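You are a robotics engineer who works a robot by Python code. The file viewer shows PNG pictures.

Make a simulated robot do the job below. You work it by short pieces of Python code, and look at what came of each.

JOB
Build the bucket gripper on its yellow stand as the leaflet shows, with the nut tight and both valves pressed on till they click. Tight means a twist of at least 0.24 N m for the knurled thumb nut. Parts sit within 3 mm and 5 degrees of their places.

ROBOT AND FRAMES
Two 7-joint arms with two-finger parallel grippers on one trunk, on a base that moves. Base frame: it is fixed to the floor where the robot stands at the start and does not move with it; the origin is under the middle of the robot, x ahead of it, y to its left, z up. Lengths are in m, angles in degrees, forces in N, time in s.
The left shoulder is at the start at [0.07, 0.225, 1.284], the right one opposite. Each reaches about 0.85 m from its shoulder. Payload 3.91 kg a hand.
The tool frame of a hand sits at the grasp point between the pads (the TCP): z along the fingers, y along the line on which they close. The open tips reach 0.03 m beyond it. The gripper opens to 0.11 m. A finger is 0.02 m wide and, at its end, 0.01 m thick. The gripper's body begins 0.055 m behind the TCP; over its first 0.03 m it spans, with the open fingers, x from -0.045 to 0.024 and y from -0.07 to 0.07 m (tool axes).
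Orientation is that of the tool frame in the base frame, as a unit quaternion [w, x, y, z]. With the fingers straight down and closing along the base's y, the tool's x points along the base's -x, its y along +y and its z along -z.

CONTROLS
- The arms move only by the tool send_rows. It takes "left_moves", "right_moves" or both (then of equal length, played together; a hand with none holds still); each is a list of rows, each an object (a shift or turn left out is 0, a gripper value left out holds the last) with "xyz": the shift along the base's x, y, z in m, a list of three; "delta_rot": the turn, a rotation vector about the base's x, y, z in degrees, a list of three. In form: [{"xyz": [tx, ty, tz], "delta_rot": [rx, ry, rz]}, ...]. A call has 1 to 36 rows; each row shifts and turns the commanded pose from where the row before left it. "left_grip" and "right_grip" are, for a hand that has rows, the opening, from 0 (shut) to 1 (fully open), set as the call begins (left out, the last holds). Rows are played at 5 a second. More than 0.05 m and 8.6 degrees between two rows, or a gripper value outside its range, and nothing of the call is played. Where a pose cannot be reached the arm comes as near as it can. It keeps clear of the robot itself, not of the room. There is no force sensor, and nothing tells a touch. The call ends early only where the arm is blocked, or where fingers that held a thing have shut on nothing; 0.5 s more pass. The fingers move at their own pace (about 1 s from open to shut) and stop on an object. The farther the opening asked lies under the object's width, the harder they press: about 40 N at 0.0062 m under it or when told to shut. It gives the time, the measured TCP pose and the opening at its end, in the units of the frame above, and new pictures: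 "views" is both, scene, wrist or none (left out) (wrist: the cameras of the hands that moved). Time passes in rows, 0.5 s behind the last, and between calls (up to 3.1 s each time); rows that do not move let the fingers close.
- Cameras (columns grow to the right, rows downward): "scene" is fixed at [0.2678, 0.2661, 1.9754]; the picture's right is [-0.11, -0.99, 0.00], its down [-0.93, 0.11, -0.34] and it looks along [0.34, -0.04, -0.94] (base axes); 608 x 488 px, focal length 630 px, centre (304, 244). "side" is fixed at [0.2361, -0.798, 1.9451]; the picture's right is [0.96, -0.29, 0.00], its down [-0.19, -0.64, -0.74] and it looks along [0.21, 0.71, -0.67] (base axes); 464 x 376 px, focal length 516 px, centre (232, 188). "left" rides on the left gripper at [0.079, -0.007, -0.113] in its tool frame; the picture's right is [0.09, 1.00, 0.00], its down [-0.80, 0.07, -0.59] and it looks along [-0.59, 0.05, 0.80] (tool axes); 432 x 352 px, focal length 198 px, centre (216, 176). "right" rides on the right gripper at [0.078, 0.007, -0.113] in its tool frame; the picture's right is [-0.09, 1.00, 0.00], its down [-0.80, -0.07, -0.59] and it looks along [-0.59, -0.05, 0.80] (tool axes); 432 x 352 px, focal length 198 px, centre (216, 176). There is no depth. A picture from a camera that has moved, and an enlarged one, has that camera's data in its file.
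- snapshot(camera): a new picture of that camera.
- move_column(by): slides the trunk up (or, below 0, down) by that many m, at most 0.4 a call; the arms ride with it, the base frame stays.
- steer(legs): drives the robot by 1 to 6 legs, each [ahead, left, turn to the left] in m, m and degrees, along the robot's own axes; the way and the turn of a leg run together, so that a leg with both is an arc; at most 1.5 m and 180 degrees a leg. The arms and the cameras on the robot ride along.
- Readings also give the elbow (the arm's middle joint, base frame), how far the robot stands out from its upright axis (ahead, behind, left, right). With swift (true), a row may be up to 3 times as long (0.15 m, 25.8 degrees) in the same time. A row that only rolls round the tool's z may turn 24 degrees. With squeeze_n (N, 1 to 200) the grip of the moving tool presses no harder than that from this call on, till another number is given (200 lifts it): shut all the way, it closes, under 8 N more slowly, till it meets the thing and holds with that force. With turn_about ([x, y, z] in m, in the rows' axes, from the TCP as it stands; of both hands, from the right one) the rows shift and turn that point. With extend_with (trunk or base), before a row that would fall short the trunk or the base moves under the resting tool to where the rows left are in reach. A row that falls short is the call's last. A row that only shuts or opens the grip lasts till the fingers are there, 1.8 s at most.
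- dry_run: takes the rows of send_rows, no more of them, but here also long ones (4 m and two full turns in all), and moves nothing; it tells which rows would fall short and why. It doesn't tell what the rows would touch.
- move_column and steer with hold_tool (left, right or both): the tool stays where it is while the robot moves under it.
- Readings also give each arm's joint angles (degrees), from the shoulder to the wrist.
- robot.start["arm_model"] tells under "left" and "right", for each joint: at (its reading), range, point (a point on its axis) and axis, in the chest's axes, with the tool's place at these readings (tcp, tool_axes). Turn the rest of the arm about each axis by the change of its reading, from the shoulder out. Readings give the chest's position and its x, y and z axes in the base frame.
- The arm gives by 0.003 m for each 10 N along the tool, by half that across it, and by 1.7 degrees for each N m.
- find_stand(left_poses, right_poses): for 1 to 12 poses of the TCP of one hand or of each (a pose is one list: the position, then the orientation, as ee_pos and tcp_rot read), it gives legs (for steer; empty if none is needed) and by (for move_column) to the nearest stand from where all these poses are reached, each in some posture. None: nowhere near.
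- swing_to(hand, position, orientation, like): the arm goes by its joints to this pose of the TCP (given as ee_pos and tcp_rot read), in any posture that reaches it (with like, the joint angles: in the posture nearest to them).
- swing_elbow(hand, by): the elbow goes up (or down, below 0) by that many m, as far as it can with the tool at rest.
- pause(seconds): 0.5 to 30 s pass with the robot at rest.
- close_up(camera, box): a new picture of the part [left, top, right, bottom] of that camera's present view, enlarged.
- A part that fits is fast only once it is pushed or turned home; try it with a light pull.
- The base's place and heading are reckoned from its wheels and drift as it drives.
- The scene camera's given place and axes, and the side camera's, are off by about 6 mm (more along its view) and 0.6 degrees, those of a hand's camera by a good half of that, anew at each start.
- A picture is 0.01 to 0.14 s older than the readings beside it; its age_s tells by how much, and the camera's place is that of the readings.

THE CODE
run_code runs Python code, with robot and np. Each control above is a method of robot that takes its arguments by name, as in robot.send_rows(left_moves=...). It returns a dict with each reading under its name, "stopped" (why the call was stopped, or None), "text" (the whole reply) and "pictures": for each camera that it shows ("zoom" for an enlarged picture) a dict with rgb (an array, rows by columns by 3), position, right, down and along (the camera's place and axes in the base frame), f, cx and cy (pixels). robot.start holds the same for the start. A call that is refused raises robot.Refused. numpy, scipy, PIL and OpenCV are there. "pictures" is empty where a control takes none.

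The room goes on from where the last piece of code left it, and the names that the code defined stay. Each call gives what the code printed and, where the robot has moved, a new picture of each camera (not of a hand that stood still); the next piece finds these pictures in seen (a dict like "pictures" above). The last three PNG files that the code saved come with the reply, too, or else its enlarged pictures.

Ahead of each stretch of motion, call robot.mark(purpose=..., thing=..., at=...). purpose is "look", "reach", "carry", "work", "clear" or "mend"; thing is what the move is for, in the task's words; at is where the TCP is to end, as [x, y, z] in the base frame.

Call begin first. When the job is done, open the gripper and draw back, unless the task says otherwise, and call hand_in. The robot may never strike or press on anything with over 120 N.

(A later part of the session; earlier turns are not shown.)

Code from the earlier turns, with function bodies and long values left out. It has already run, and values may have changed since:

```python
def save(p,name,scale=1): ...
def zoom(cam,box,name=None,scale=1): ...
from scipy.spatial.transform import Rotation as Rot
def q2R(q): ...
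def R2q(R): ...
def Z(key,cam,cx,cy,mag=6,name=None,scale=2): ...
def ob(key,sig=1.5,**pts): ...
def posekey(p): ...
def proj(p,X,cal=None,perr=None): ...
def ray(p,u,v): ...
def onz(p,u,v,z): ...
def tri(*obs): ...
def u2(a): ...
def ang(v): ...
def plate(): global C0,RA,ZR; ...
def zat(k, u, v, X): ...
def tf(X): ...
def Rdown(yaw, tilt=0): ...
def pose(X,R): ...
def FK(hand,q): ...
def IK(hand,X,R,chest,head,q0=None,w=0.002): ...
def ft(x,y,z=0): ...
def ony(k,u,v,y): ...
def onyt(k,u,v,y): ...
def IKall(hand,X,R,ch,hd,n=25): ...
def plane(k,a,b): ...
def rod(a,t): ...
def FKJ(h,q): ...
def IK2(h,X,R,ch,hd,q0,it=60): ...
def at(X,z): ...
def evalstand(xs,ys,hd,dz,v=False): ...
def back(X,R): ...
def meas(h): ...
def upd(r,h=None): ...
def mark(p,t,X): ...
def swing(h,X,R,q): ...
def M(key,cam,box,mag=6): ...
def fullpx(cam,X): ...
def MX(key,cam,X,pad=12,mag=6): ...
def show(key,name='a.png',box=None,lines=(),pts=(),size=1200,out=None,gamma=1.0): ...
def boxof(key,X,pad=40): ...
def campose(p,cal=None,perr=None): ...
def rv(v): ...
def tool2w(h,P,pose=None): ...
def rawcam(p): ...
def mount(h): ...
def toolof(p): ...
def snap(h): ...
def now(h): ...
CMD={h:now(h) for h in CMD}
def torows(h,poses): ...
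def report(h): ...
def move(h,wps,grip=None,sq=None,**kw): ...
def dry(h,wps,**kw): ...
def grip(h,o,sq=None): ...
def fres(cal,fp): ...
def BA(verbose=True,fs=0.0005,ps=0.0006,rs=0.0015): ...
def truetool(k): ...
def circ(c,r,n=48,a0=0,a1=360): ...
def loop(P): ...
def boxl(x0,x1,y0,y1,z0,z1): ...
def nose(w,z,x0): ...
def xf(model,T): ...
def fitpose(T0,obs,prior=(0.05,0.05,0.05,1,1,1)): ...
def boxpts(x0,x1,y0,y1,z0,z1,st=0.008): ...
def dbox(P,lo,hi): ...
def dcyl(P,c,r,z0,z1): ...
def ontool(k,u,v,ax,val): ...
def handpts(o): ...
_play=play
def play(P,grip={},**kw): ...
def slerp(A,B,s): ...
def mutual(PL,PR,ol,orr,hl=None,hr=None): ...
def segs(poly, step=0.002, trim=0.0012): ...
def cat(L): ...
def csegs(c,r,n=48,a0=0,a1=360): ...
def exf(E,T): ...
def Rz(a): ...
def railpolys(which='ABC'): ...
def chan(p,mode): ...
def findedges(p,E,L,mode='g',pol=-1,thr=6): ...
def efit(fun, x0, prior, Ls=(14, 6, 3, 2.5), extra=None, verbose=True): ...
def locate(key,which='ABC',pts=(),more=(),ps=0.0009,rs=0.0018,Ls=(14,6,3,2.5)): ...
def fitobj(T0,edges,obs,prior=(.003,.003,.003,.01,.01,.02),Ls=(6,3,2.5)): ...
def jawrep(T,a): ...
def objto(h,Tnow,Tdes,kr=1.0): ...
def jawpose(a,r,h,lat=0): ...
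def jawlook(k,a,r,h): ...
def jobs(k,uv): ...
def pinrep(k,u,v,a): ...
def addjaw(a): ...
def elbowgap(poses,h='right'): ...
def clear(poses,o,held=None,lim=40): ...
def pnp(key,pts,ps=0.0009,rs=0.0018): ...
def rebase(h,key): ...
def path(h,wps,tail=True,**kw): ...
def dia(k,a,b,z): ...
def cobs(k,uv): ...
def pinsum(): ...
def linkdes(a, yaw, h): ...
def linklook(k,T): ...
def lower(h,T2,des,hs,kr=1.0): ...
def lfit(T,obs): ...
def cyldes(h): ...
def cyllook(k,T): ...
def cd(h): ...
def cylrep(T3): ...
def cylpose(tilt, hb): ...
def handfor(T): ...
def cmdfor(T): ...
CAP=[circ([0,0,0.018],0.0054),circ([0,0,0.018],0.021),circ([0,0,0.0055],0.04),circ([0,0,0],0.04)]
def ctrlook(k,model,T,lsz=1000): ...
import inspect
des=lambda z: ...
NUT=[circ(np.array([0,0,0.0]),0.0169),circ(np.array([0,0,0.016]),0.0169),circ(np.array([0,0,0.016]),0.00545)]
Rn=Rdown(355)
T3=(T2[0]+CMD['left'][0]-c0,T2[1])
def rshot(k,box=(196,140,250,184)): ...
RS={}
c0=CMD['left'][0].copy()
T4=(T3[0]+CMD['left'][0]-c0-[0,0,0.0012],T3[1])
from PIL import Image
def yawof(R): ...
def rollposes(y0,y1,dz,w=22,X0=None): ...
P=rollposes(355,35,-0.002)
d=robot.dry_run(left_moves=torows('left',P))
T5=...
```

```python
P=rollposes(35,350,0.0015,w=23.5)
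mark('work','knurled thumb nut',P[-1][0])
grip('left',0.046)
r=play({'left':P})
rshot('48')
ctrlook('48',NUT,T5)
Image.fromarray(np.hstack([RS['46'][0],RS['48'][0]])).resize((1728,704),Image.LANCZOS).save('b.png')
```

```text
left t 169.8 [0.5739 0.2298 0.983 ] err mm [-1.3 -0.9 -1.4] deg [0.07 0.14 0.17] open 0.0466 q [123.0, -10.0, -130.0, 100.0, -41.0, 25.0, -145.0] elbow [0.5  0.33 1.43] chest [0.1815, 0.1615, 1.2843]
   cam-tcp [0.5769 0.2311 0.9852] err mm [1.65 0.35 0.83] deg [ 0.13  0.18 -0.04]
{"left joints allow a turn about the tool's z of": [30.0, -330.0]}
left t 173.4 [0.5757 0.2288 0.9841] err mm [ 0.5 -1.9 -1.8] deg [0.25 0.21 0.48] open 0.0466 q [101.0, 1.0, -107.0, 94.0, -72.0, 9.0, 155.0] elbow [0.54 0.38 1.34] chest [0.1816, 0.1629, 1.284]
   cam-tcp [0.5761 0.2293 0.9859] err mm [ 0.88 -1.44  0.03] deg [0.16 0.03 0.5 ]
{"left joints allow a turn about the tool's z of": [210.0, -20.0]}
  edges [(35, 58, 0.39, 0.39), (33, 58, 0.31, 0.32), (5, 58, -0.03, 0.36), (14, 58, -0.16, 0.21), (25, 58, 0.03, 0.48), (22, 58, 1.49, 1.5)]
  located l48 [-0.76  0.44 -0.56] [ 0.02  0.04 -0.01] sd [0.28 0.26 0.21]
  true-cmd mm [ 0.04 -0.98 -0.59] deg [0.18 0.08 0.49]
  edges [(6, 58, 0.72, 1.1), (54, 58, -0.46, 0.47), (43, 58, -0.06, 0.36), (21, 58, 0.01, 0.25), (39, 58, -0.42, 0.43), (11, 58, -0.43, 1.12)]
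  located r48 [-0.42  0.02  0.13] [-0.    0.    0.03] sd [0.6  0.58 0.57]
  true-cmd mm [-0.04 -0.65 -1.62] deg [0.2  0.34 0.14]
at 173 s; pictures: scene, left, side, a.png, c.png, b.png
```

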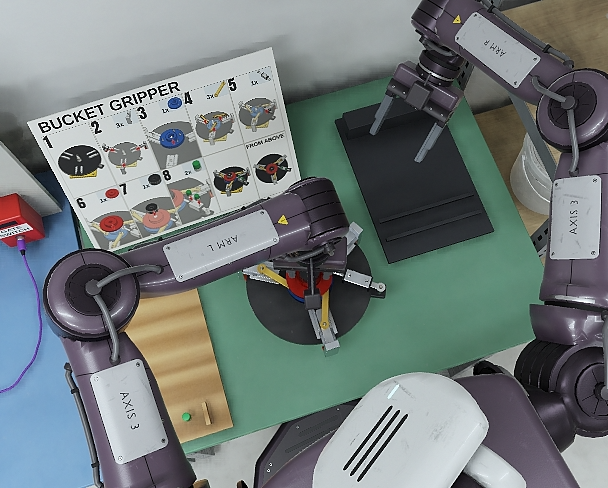

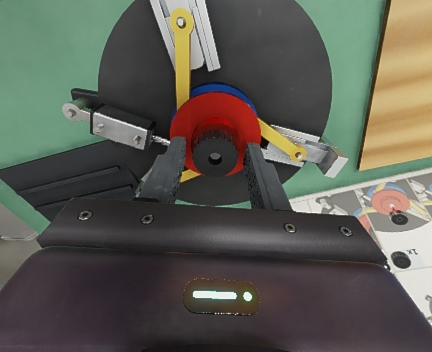

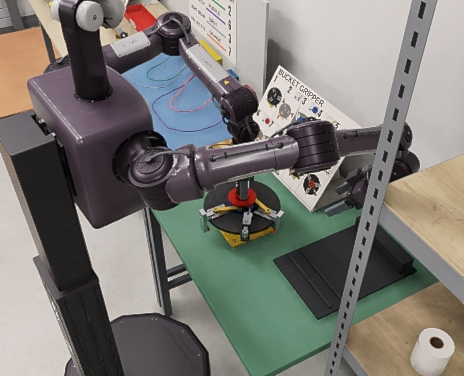

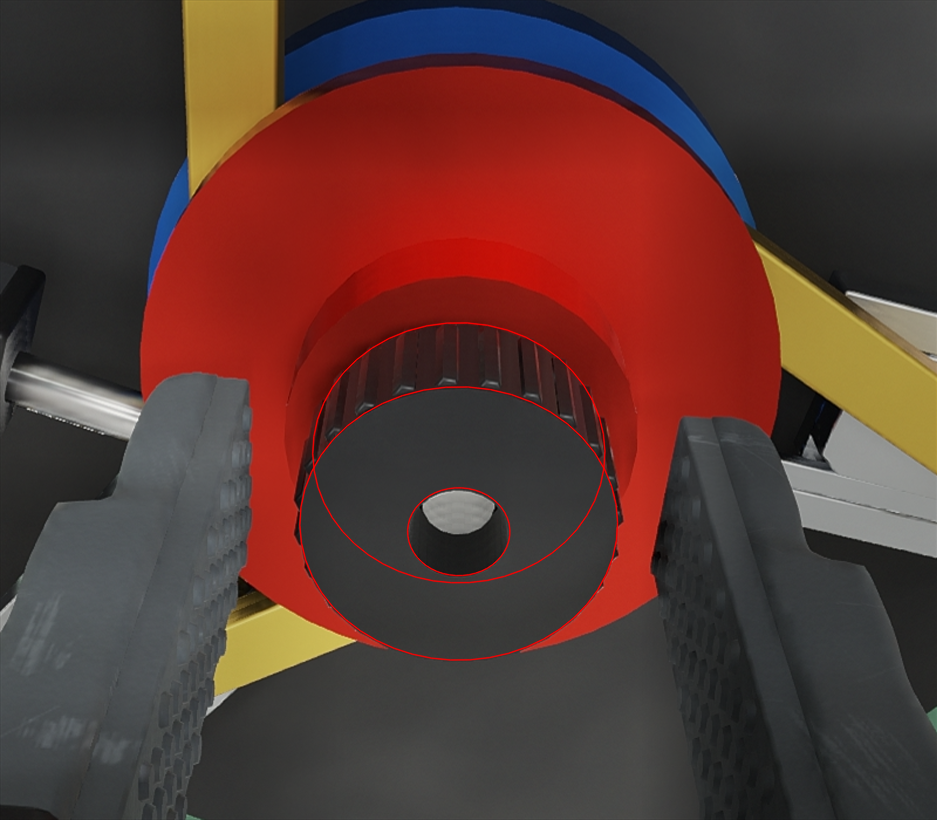

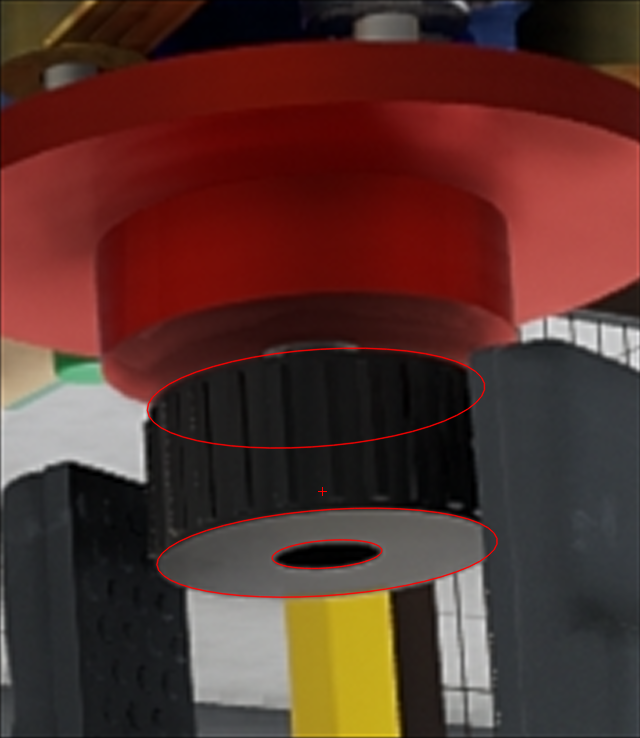

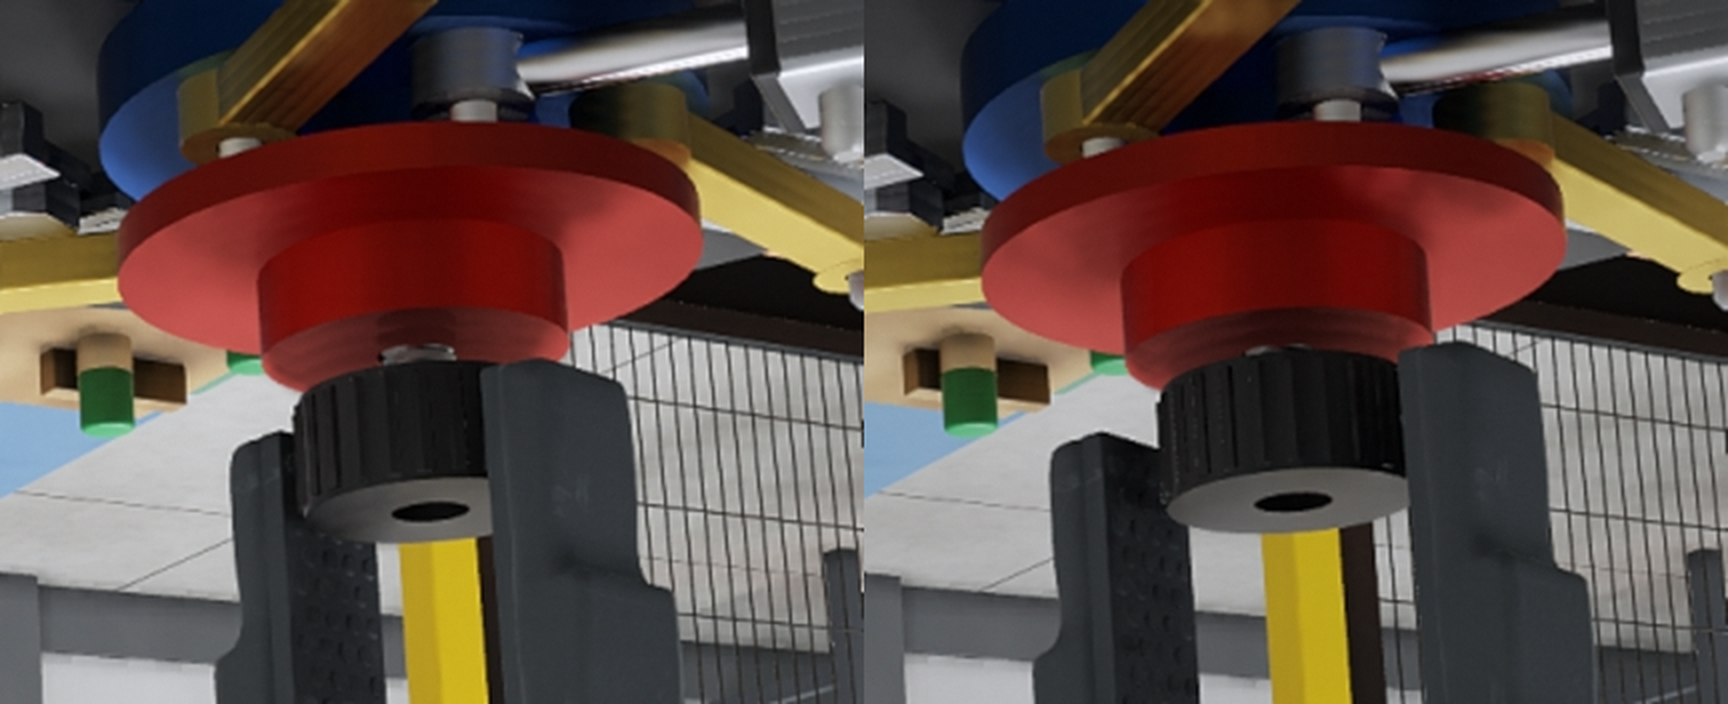

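```python
def stroke(y1=20,sq=22):
    y0=yawof(CMD['left'][1]); P=rollposes(y0,y1,-(y0-y1)/360*0.0015,w=23.5)
    d=robot.dry_run(left_moves=torows('left',P)); assert 'every row is in reach' in d['text'],d['text']
    mark('work','knurled thumb nut',P[-1][0])
    grip('left',0.0,sq=sq)
    return play({'left':P})
def back(y1=350):
    y0=yawof(CMD['left'][1]); P=rollposes(y0,y1,0,w=23.5)
    mark('work','knurled thumb nut',P[-1][0])
    grip('left',0.046)
    return play({'left':P})
def lshot(k):
    r=robot.close_up(camera='left',box=[180,122,252,181]); im=r['pictures']['zoom']['rgb']; RS['l'+k]=(im,r['pictures']['zoom']); return im
lshot('48')
r=stroke()
lshot('49'); rshot('49')
r=back()
lshot('50'); rshot('50')
T6=(T5[0]-[0,0,0.001375],T5[1])
ctrlook('50',NUT,T6)
TCAP=(at(C0,0.9296),np.eye(3))
P_=np.vstack(xf(NUT,T6)+xf(CAP,TCAP))
show('r50','c.png',boxof('r50',P_,20),lines=[xf(NUT,T6),xf(CAP,TCAP)],size=1100)
Image.fromarray(np.hstack([RS['l48'][0],RS['l49'][0],RS['l50'][0]])).save('a.png')
Image.fromarray(np.hstack([RS['48'][0],RS['50'][0]])).resize((1728,704),Image.LANCZOS).save('b.png')
```

```text
left t 174.5 [0.5753 0.2292 0.9856] err mm [ 0.1 -1.5 -0.3] deg [0.26 0.32 0.02] open 0.0337 q [101.0, 1.0, -107.0, 94.0, -72.0, 10.0, 155.0] elbow [0.53 0.38 1.34] chest [0.1814, 0.1626, 1.2838]
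   cam-tcp [0.5759 0.2293 0.9864] err mm [ 0.66 -1.41  0.53] deg [ 0.3   0.17 -0.04]
{"left joints allow a turn about the tool's z of": [210.0, -20.0]}
left t 178.3 [0.5767 0.2301 0.9843] err mm [ 1.5 -0.6 -0.2] deg [ 0.13 -0.09  0.15] open 0.0337 q [123.0, -10.0, -130.0, 100.0, -40.0, 25.0, -159.0] elbow [0.5  0.33 1.43] chest [0.1809, 0.1628, 1.2838]
   cam-tcp [0.5753 0.2296 0.9842] err mm [ 0.12 -1.16 -0.29] deg [ 0.15 -0.12  0.06]
{"left joints allow a turn about the tool's z of": [10.0, -350.0]}
left t 179.0 [0.5754 0.2302 0.9829] err mm [ 0.2 -0.5 -1.6] deg [0.23 0.04 0.04] open 0.0455 q [123.0, -10.0, -130.0, 100.0, -40.0, 25.0, -159.0] elbow [0.5  0.32 1.44] chest [0.1809, 0.1627, 1.2838]
   cam-tcp [0.5757 0.2309 0.9844] err mm [ 0.49  0.19 -0.16] deg [ 0.18 -0.05  0.04]
{"left joints allow a turn about the tool's z of": [10.0, -350.0]}
left t 182.9 [0.5751 0.2299 0.9834] err mm [-0.1 -0.8 -1.1] deg [0.15 0.45 0.24] open 0.0455 q [99.0, 1.0, -106.0, 94.0, -74.0, 8.0, 154.0] elbow [0.54 0.38 1.33] chest [0.1811, 0.1629, 1.284]
   cam-tcp [0.5758 0.2287 0.9846] err mm [ 0.58 -2.06  0.09] deg [0.09 0.27 0.22]
{"left joints allow a turn about the tool's z of": [220.0, -20.0]}
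  edges [(35, 58, 0.21, 0.27), (33, 58, 0.17, 0.3), (5, 58, -0.21, 0.21), (13, 58, -0.34, 0.34), (25, 58, 0.12, 0.46), (16, 58, 1.68, 1.68)]
  located l50 [-0.3   0.88 -0.84] [0.01 0.06 0.05] sd [0.28 0.27 0.21]
  true-cmd mm [ 0.17 -1.08 -0.83] deg [0.1  0.33 0.28]
  edges [(5, 58, 0.67, 0.67), (53, 58, -0.44, 0.46), (42, 58, -0.03, 0.41), (21, 58, -0.04, 0.21), (39, 58, -0.43, 0.43), (10, 58, -0.19, 1.08)]
  located r50 [-0.52  0.04  0.09] [-0.01  0.    0.03] sd [0.6  0.59 0.57]
  true-cmd mm [ 0.08 -0.99 -1.81] deg [0.21 0.35 0.12]
at 183 s; pictures: scene, side, c.png, a.png, b.png
```

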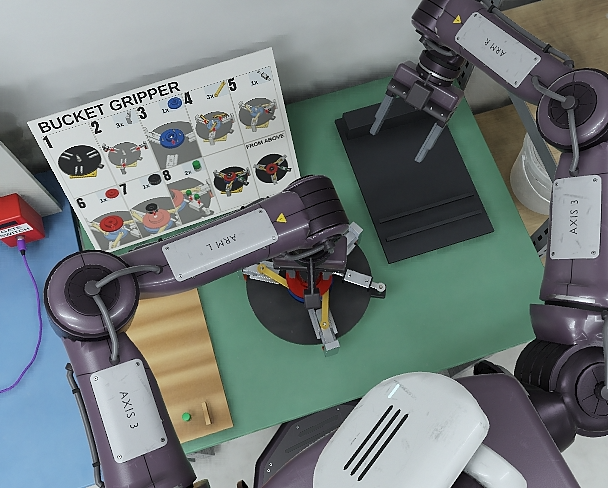

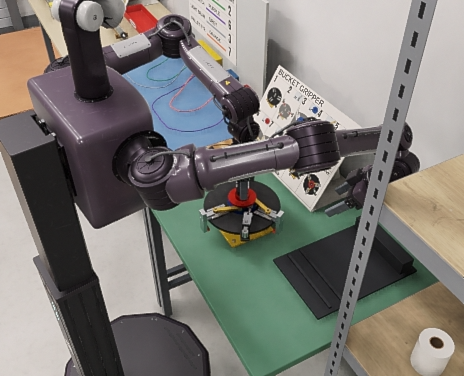

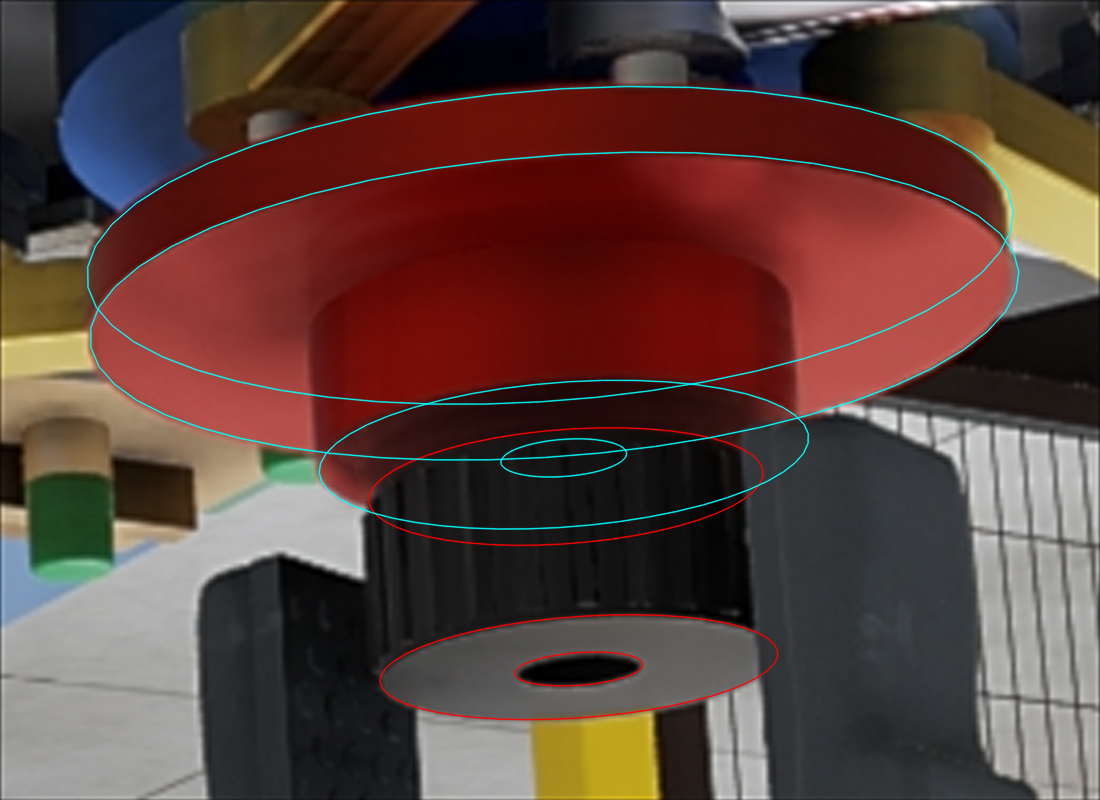

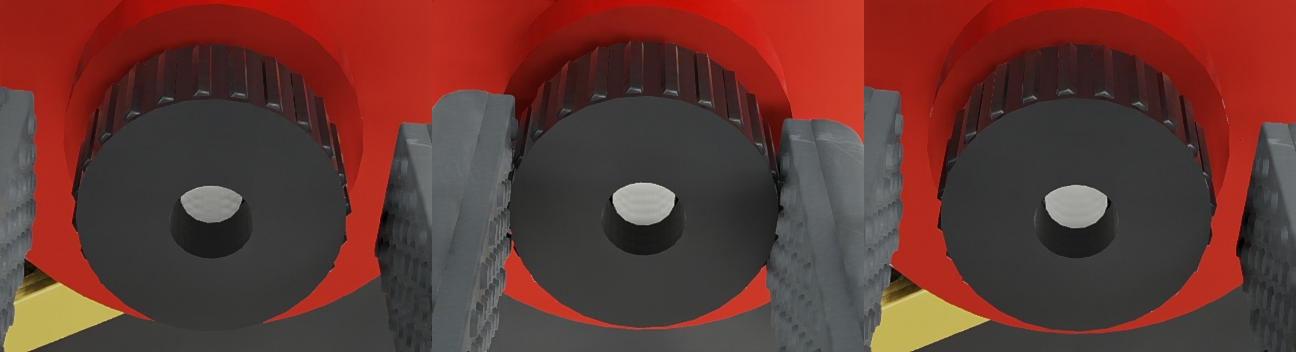

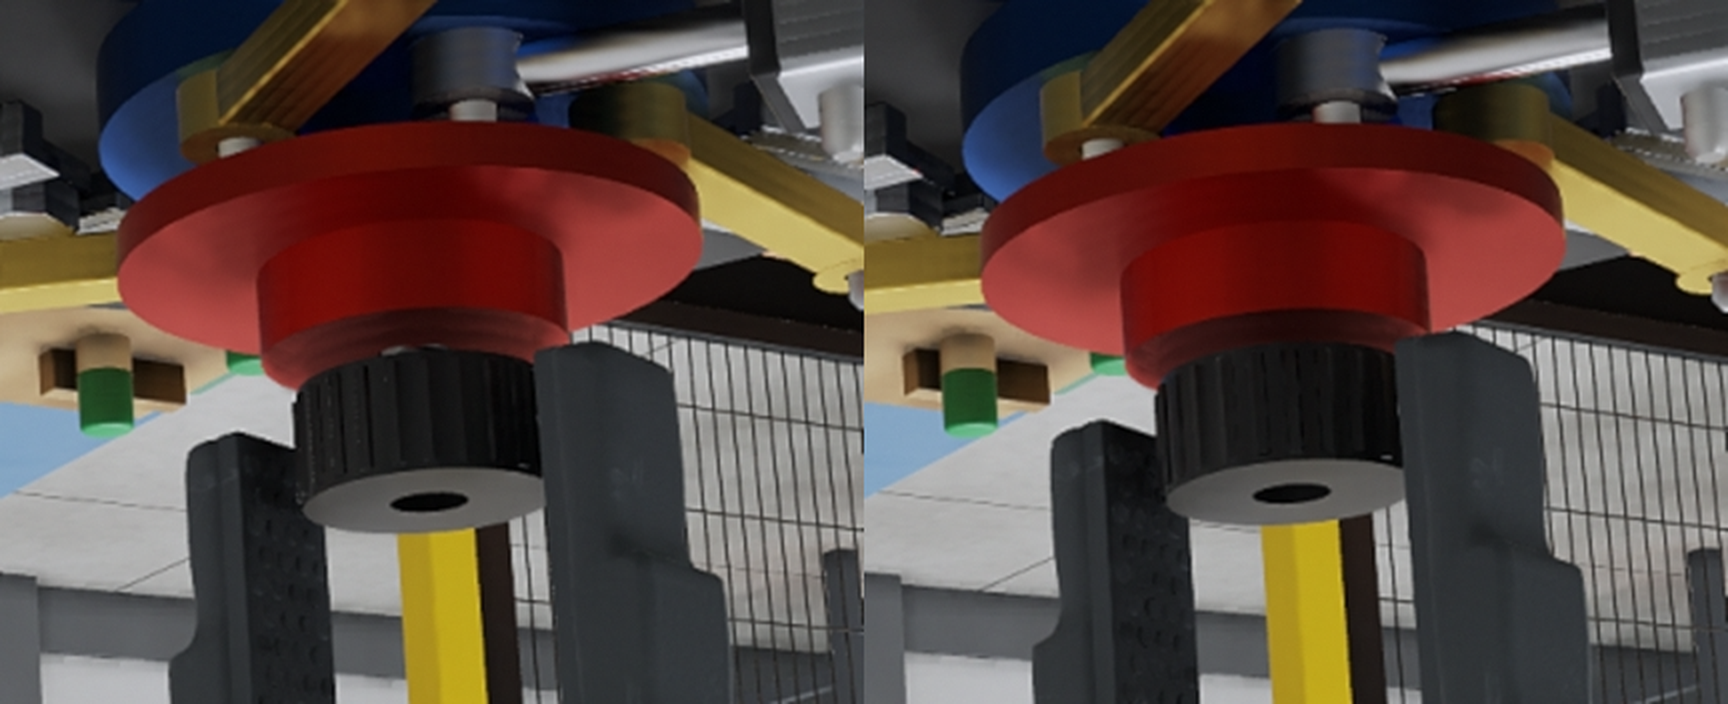

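```python
r=stroke()
lshot('51'); rshot('51')
r=back()
lshot('52'); rshot('52')
T7=(T6[0]-[0,0,0.001375],T6[1])
ctrlook('52',NUT,T7)
TCAP=(at(C0,0.9294),np.eye(3))
show('r52','c.png',boxof('r52',P_,20),lines=[xf(NUT,T7),xf(CAP,TCAP)],size=1100)
Image.fromarray(np.hstack([RS['l50'][0],RS['l51'][0],RS['l52'][0]])).save('a.png')
Image.fromarray(np.hstack([RS['50'][0],RS['52'][0]])).resize((1728,704),Image.LANCZOS).save('b.png')
print(T7[0][2]-0.9474)
```

```text
left t 184.0 [0.5748 0.23   0.9834] err mm [-0.4 -0.7 -1.1] deg [0.12 0.1  0.36] open 0.0339 q [99.0, 1.0, -106.0, 94.0, -74.0, 8.0, 154.0] elbow [0.54 0.38 1.33] chest [0.1822, 0.1617, 1.2838]
   cam-tcp [0.5756 0.2307 0.9854] err mm [0.35 0.02 0.9 ] deg [0.16 0.04 0.26]
{"left joints allow a turn about the tool's z of": [220.0, -20.0]}
left t 187.8 [0.5754 0.2295 0.9819] err mm [ 0.2 -1.2 -1.3] deg [-0.04  0.23  0.04] open 0.0339 q [124.0, -11.0, -132.0, 100.0, -37.0, 26.0, -158.0] elbow [0.5  0.32 1.44] chest [0.1825, 0.1614, 1.2835]
   cam-tcp [0.5761 0.2299 0.9814] err mm [ 0.92 -0.83 -1.79] deg [ 0.18  0.11 -0.04]
{"left joints allow a turn about the tool's z of": [10.0, -350.0]}
left t 188.7 [0.5752 0.2297 0.9816] err mm [-0.  -1.  -1.6] deg [0.07 0.25 0.04] open 0.0457 q [124.0, -11.0, -132.0, 100.0, -37.0, 26.0, -158.0] elbow [0.5  0.32 1.44] chest [0.1825, 0.1617, 1.2834]
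   cam-tcp [0.5758 0.2301 0.9811] err mm [ 0.62 -0.62 -2.08] deg [ 0.23  0.22 -0.04]
{"left joints allow a turn about the tool's z of": [10.0, -350.0]}
left t 192.4 [0.577  0.2306 0.982 ] err mm [ 1.8 -0.1 -1.2] deg [0.25 0.21 0.24] open 0.0457 q [100.0, 0.0, -107.0, 94.0, -72.0, 9.0, 154.0] elbow [0.54 0.38 1.33] chest [0.1827, 0.162, 1.284]
   cam-tcp [0.5772 0.2308 0.983 ] err mm [ 1.94  0.11 -0.15] deg [0.32 0.19 0.3 ]
{"left joints allow a turn about the tool's z of": [220.0, -20.0]}
  edges [(34, 58, 0.16, 0.24), (33, 58, 0.18, 0.21), (4, 58, -0.35, 0.35), (17, 58, -0.04, 0.23), (24, 58, -0.09, 0.48), (27, 58, 0.78, 0.8)]
  located l52 [-0.88 -0.72 -0.81] [-0.04  0.04 -0.04] sd [0.27 0.26 0.22]
  true-cmd mm [ 0.98 -0.75 -1.01] deg [0.28 0.24 0.26]
  edges [(5, 58, 0.77, 0.77), (53, 58, -0.42, 0.45), (41, 58, -0.03, 0.31), (21, 58, -0.04, 0.12), (40, 58, -0.43, 0.43), (10, 58, -0.23, 1.06)]
  located r52 [-0.48 -0.03  0.11] [-0.    0.01  0.04] sd [0.6  0.58 0.57]
  true-cmd mm [ 0.11 -0.98 -1.79] deg [0.21 0.36 0.13]
0.0015675736024240994
at 192 s; pictures: scene, side, c.png, a.png, b.png
```

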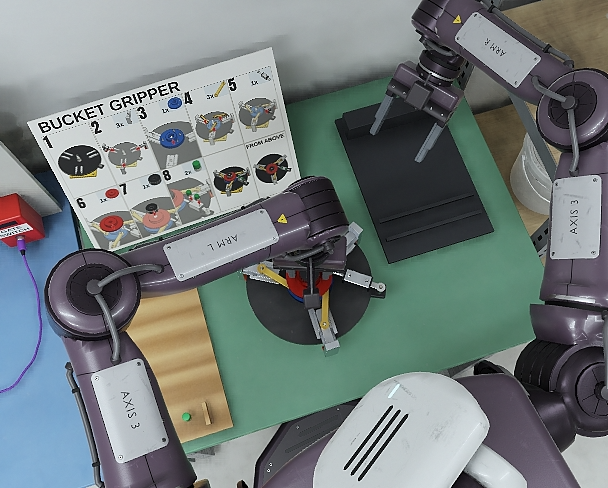

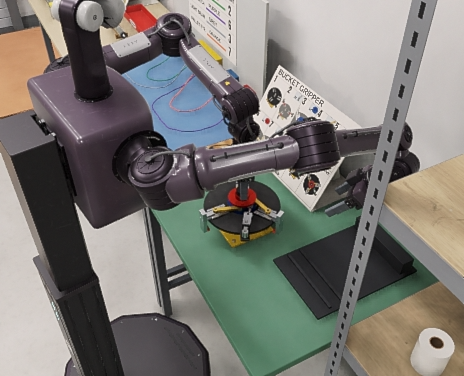

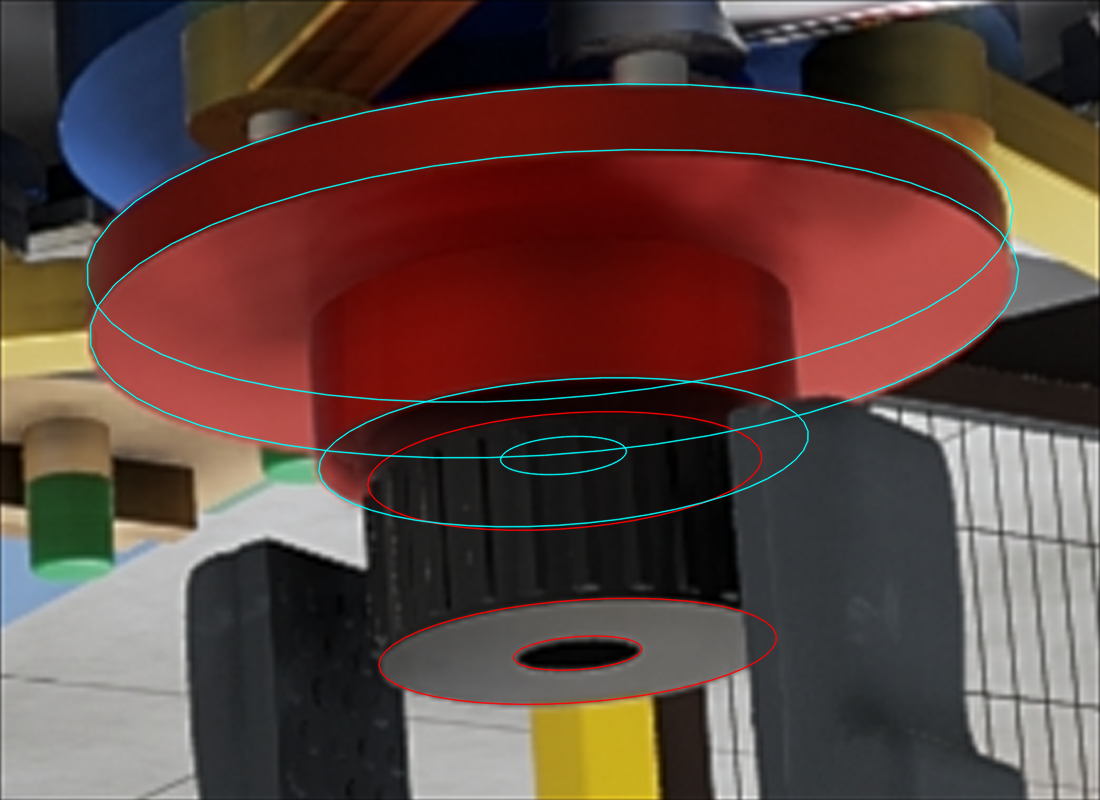

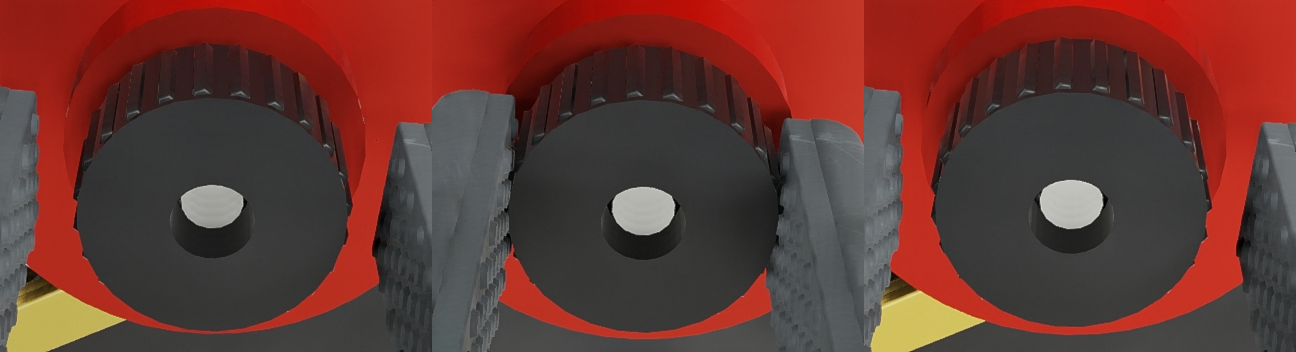

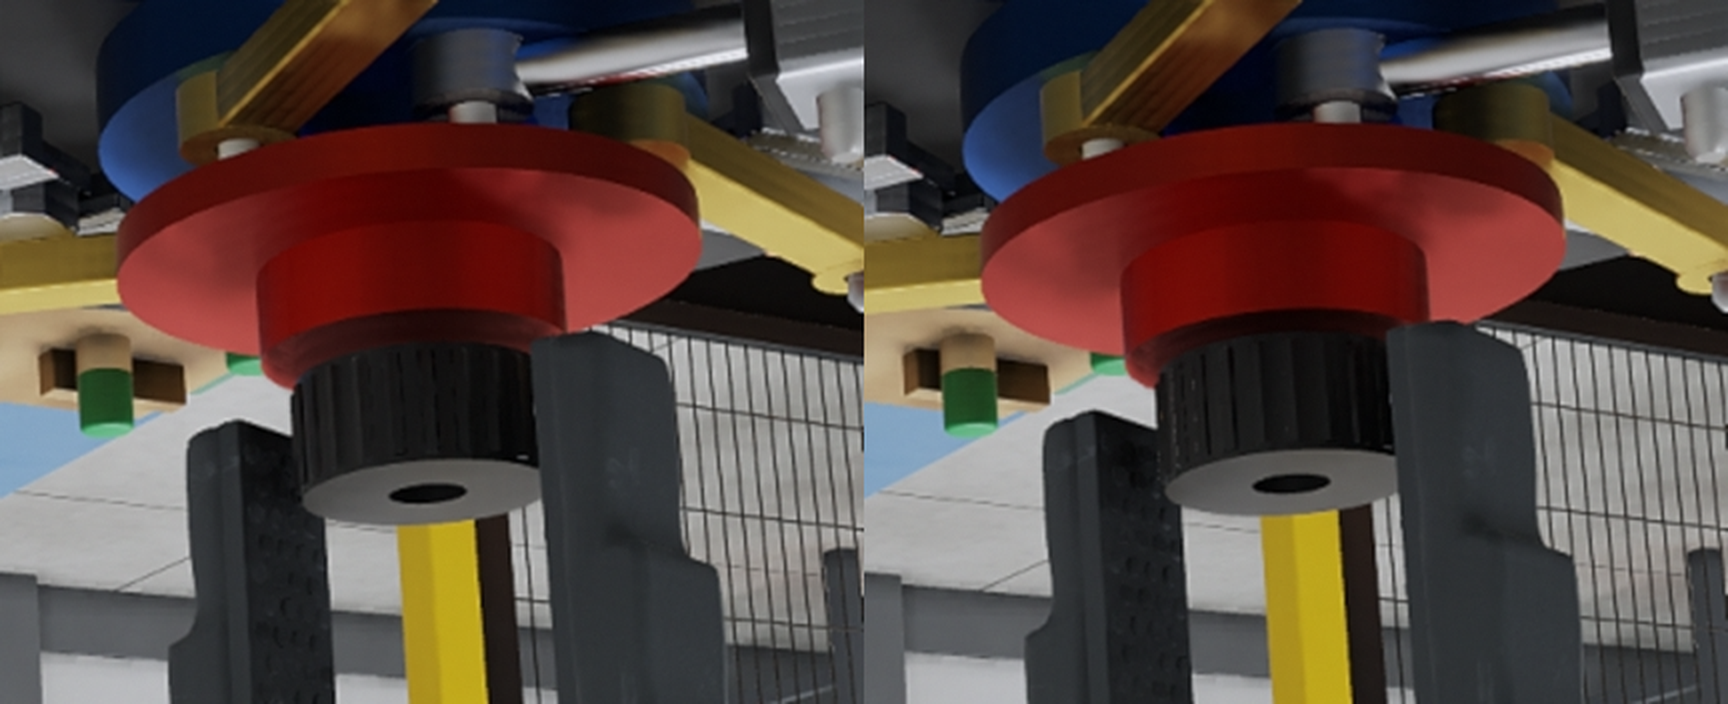

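```python
r=stroke()
lshot('53'); rshot('53')
T8=(T7[0]-[0,0,0.001375],T7[1])
ctrlook('53',NUT,T8)
show('r53','c.png',boxof('r53',P_,20),lines=[xf(NUT,T8)],size=1100)
Image.fromarray(np.hstack([RS['l51'][0],RS['l52'][0],RS['l53'][0]])).save('a.png')
Image.fromarray(np.hstack([RS['51'][0],RS['53'][0]])).resize((1728,704),Image.LANCZOS).save('b.png')
```

```text
left t 193.6 [0.5765 0.2295 0.9821] err mm [ 1.3 -1.2 -1.1] deg [ 0.23 -0.02  0.36] open 0.0338 q [100.0, 1.0, -107.0, 94.0, -72.0, 9.0, 155.0] elbow [0.54 0.38 1.33] chest [0.1826, 0.1616, 1.2841]
   cam-tcp [0.5766 0.2282 0.9825] err mm [ 1.33 -2.53 -0.7 ] deg [ 0.13 -0.05  0.33]
{"left joints allow a turn about the tool's z of": [220.0, -20.0]}
left t 197.4 [0.5766 0.2297 0.982 ] err mm [ 1.4 -1.   0.2] deg [0.11 0.02 0.28] open 0.0338 q [123.0, -10.0, -130.0, 100.0, -40.0, 25.0, -159.0] elbow [0.5  0.32 1.43] chest [0.1816, 0.1611, 1.2824]
   cam-tcp [0.5757 0.2309 0.9815] err mm [ 0.52  0.2  -0.25] deg [0.22 0.08 0.23]
{"left joints allow a turn about the tool's z of": [10.0, -350.0]}
  edges [(33, 58, 0.16, 0.24), (0, 58, None, None), (25, 58, -0.09, 0.19), (56, 58, 0.39, 0.39), (18, 58, 0.57, 0.64), (31, 58, 1.08, 1.08)]
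  located l53 [ 0.29 -0.86 -0.12] [-0.06  0.03  0.07] sd [0.27 0.27 0.19]
  true-cmd mm [ 0.71 -0.7  -0.44] deg [0.16 0.11 0.3 ]
  edges [(4, 58, 0.57, 0.57), (57, 58, -0.41, 0.41), (40, 58, 0.2, 0.4), (21, 58, 0.12, 0.29), (38, 58, -0.43, 0.43), (11, 58, -0.39, 1.19)]
  located r53 [-0.4  -0.08  0.24] [-0.02  0.01  0.02] sd [0.61 0.59 0.57]
  true-cmd mm [ 0.12 -1.   -1.6 ] deg [0.19 0.35 0.11]
at 197 s; pictures: scene, left, side, c.png, a.png, b.png
```

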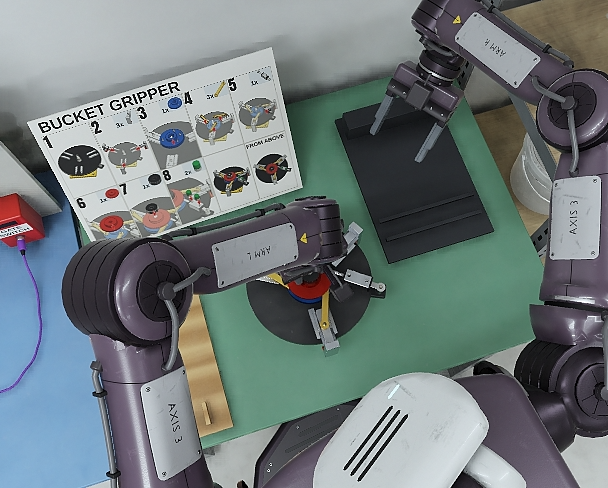

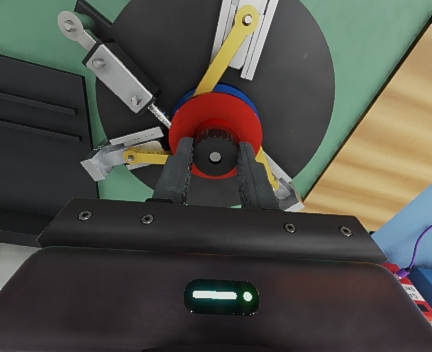

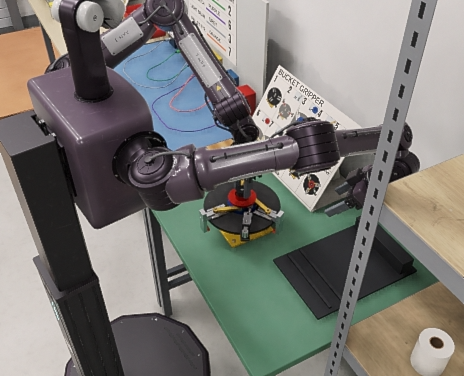

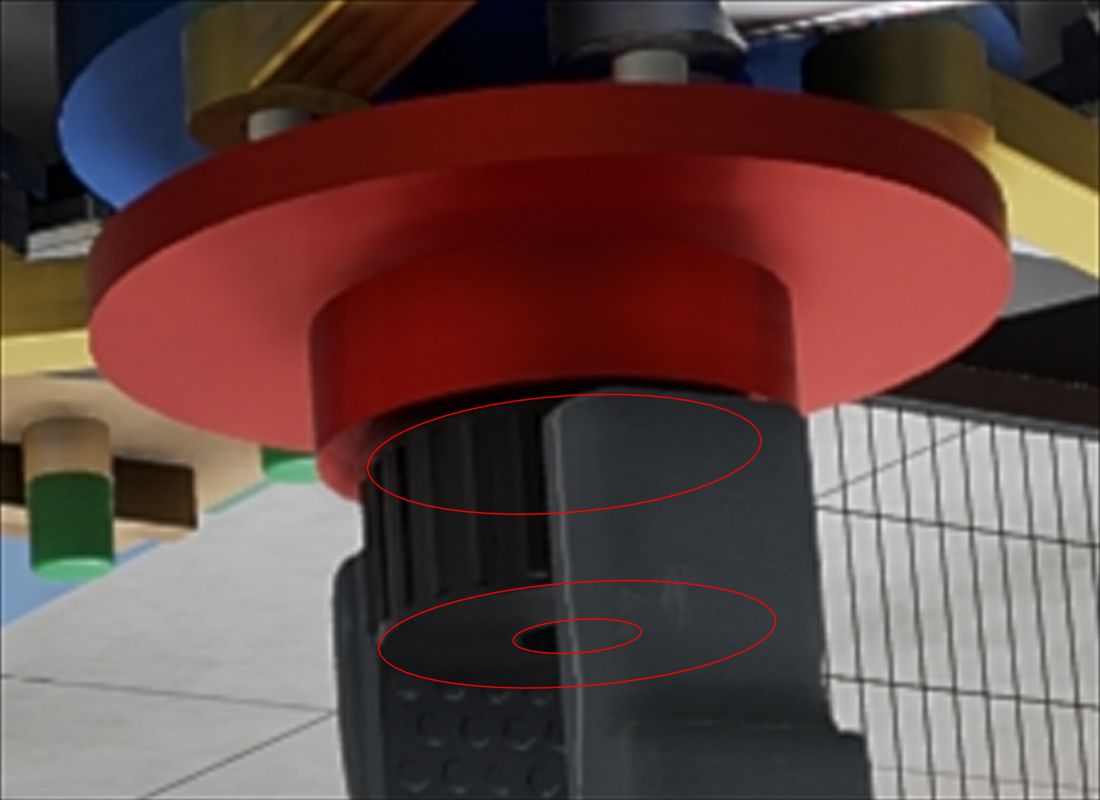

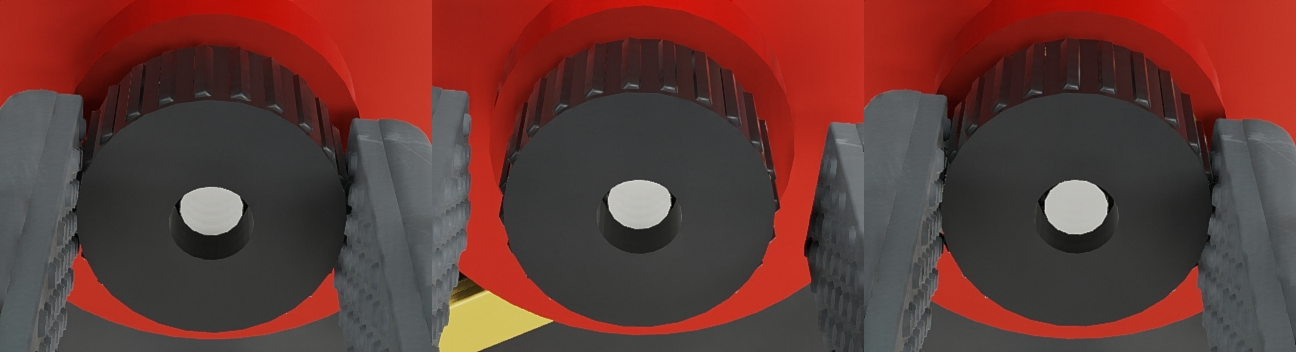

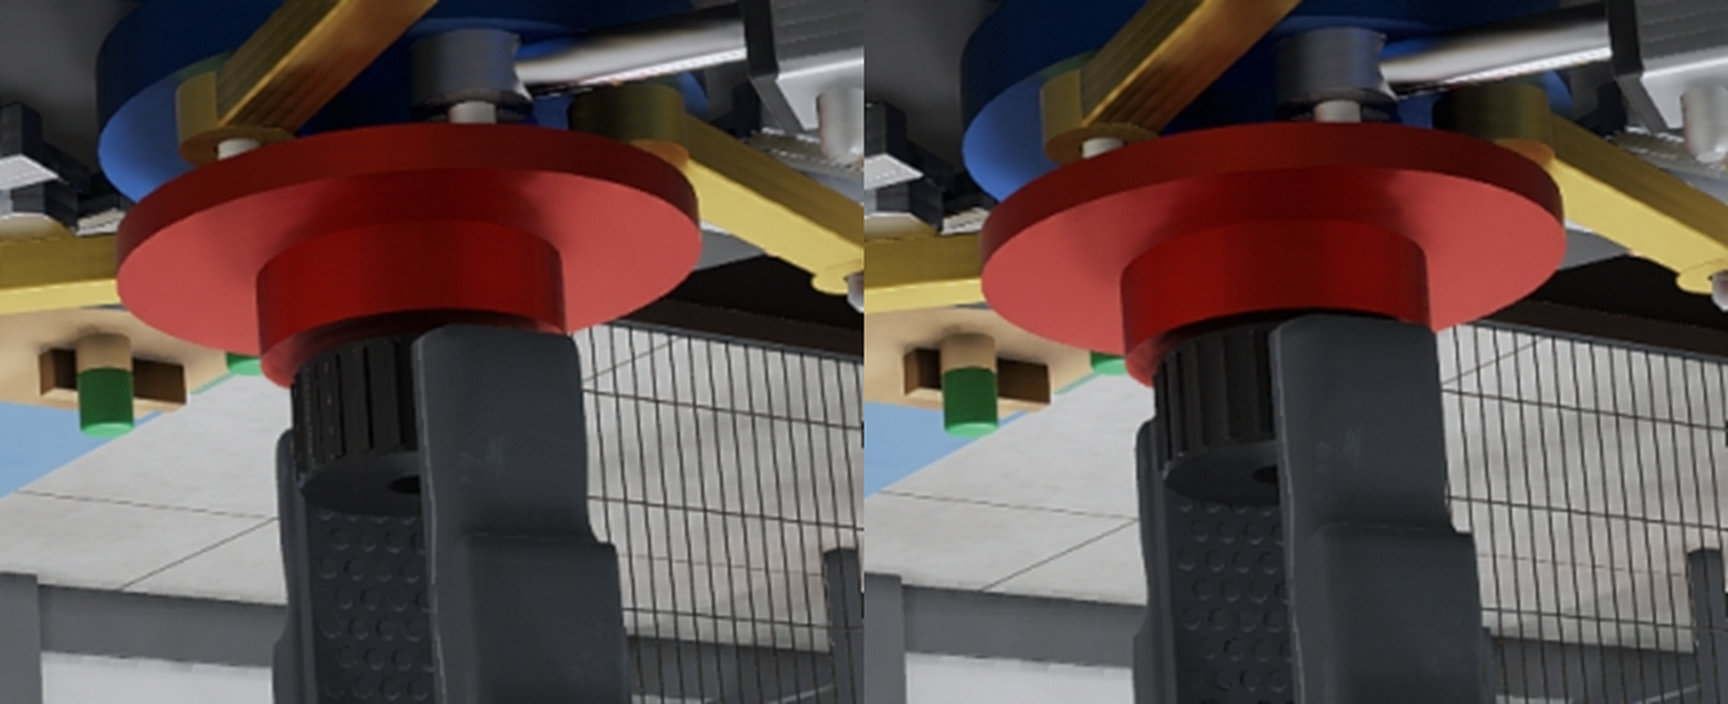

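```python
def lag():
    return np.degrees(Rot.from_matrix(meas('left')[1]@CMD['left'][1].T).as_rotvec())[2], np.degrees(Rot.from_matrix(now('left')[1]@CMD['left'][1].T).as_rotvec())[2]
def turn(by,w=12):
    y0=yawof(CMD['left'][1]); P=rollposes(y0,y0-by,-by/360*0.0015,w=w)
    return play({'left':P})
back()
mark('work','knurled thumb nut',CMD['left'][0]-[0,0,0.0005])
grip('left',0.0,sq=22); ims=[lshot('54')]; print('lag',lag())
for i,by in enumerate((60,40,40)):
    turn(by,w=15); ims.append(lshot('55%d'%i)); print('LAG',yawof(CMD['left'][1]),lag())
    if np.mean(lag())>0.55: break
Image.fromarray(np.hstack(ims)).save('a.png')
```

```text
left t 198.1 [0.5751 0.2305 0.9801] err mm [-0.1 -0.2 -1.7] deg [0.07 0.25 0.15] open 0.0456 q [123.0, -10.0, -130.0, 100.0, -40.0, 25.0, -159.0] elbow [0.5  0.32 1.43] chest [0.1814, 0.1606, 1.2824]
   cam-tcp [0.5765 0.2292 0.9805] err mm [ 1.32 -1.55 -1.26] deg [0.23 0.17 0.09]
{"left joints allow a turn about the tool's z of": [10.0, -350.0]}
left t 201.9 [0.576  0.2291 0.9803] err mm [ 0.8 -1.6 -1.5] deg [0.12 0.1  0.24] open 0.0456 q [100.0, 0.0, -107.0, 94.0, -72.0, 9.0, 155.0] elbow [0.54 0.38 1.33] chest [0.1811, 0.1627, 1.2836]
   cam-tcp [0.5761 0.2296 0.9812] err mm [ 0.89 -1.12 -0.56] deg [0.17 0.12 0.28]
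{"left joints allow a turn about the tool's z of": [210.0, -20.0]}
left t 203.5 [0.5758 0.2307 0.9795] err mm [ 0.6 -0.  -2.3] deg [0.24 0.09 0.48] open 0.0339 q [100.0, 0.0, -107.0, 94.0, -72.0, 8.0, 155.0] elbow [0.54 0.38 1.33] chest [0.1815, 0.1631, 1.2836]
   cam-tcp [0.5761 0.2297 0.9813] err mm [ 0.92 -1.01 -0.45] deg [ 0.33 -0.04  0.43]
{"left joints allow a turn about the tool's z of": [210.0, -20.0]}
lag (np.float64(0.48222785662420337), np.float64(0.42600501077890285))
left t 205.1 [0.5755 0.2305 0.9793] err mm [ 0.3 -0.2 -2.2] deg [ 0.25 -0.04 -0.05] open 0.0339 q [107.0, -2.0, -115.0, 96.0, -63.0, 14.0, 99.0] elbow [0.53 0.37 1.37] chest [0.1816, 0.1632, 1.2835]
   cam-tcp [0.5754 0.2301 0.9802] err mm [ 0.21 -0.65 -1.32] deg [ 0.18 -0.22 -0.08]
{"left joints allow a turn about the tool's z of": [150.0, -80.0]}
LAG 290.0 (np.float64(-0.049746476191704324), np.float64(-0.07788670980487362))
left t 206.5 [0.5754 0.2306 0.9791] err mm [ 0.2 -0.1 -2.3] deg [ 0.17 -0.44  0.3 ] open 0.0339 q [113.0, -4.0, -120.0, 98.0, -55.0, 18.0, 63.0] elbow [0.52 0.36 1.39] chest [0.1822, 0.1626, 1.2842]
   cam-tcp [0.575  0.2294 0.9807] err mm [-0.2  -1.3  -0.68] deg [-0.08 -0.37  0.24]
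{"left joints allow a turn about the tool's z of": [110.0, -120.0]}
LAG 250.0 (np.float64(0.30307757248801803), np.float64(0.24297163385813147))
left t 207.8 [0.5738 0.2297 0.9792] err mm [-1.4 -1.  -2. ] deg [0.08 0.14 0.74] open 0.0337 q [118.0, -8.0, -126.0, 99.0, -47.0, 22.0, 28.0] elbow [0.51 0.34 1.41] chest [0.1817, 0.1617, 1.2838]
   cam-tcp [0.5727 0.2284 0.9805] err mm [-2.56 -2.37 -0.66] deg [-0.01  0.29  0.68]
{"left joints allow a turn about the tool's z of": [70.0, -160.0]}
LAG 210.00000000000003 (np.float64(0.741450375995592), np.float64(0.6769730719034425))
at 208 s; pictures: scene, left, side, a.png
```

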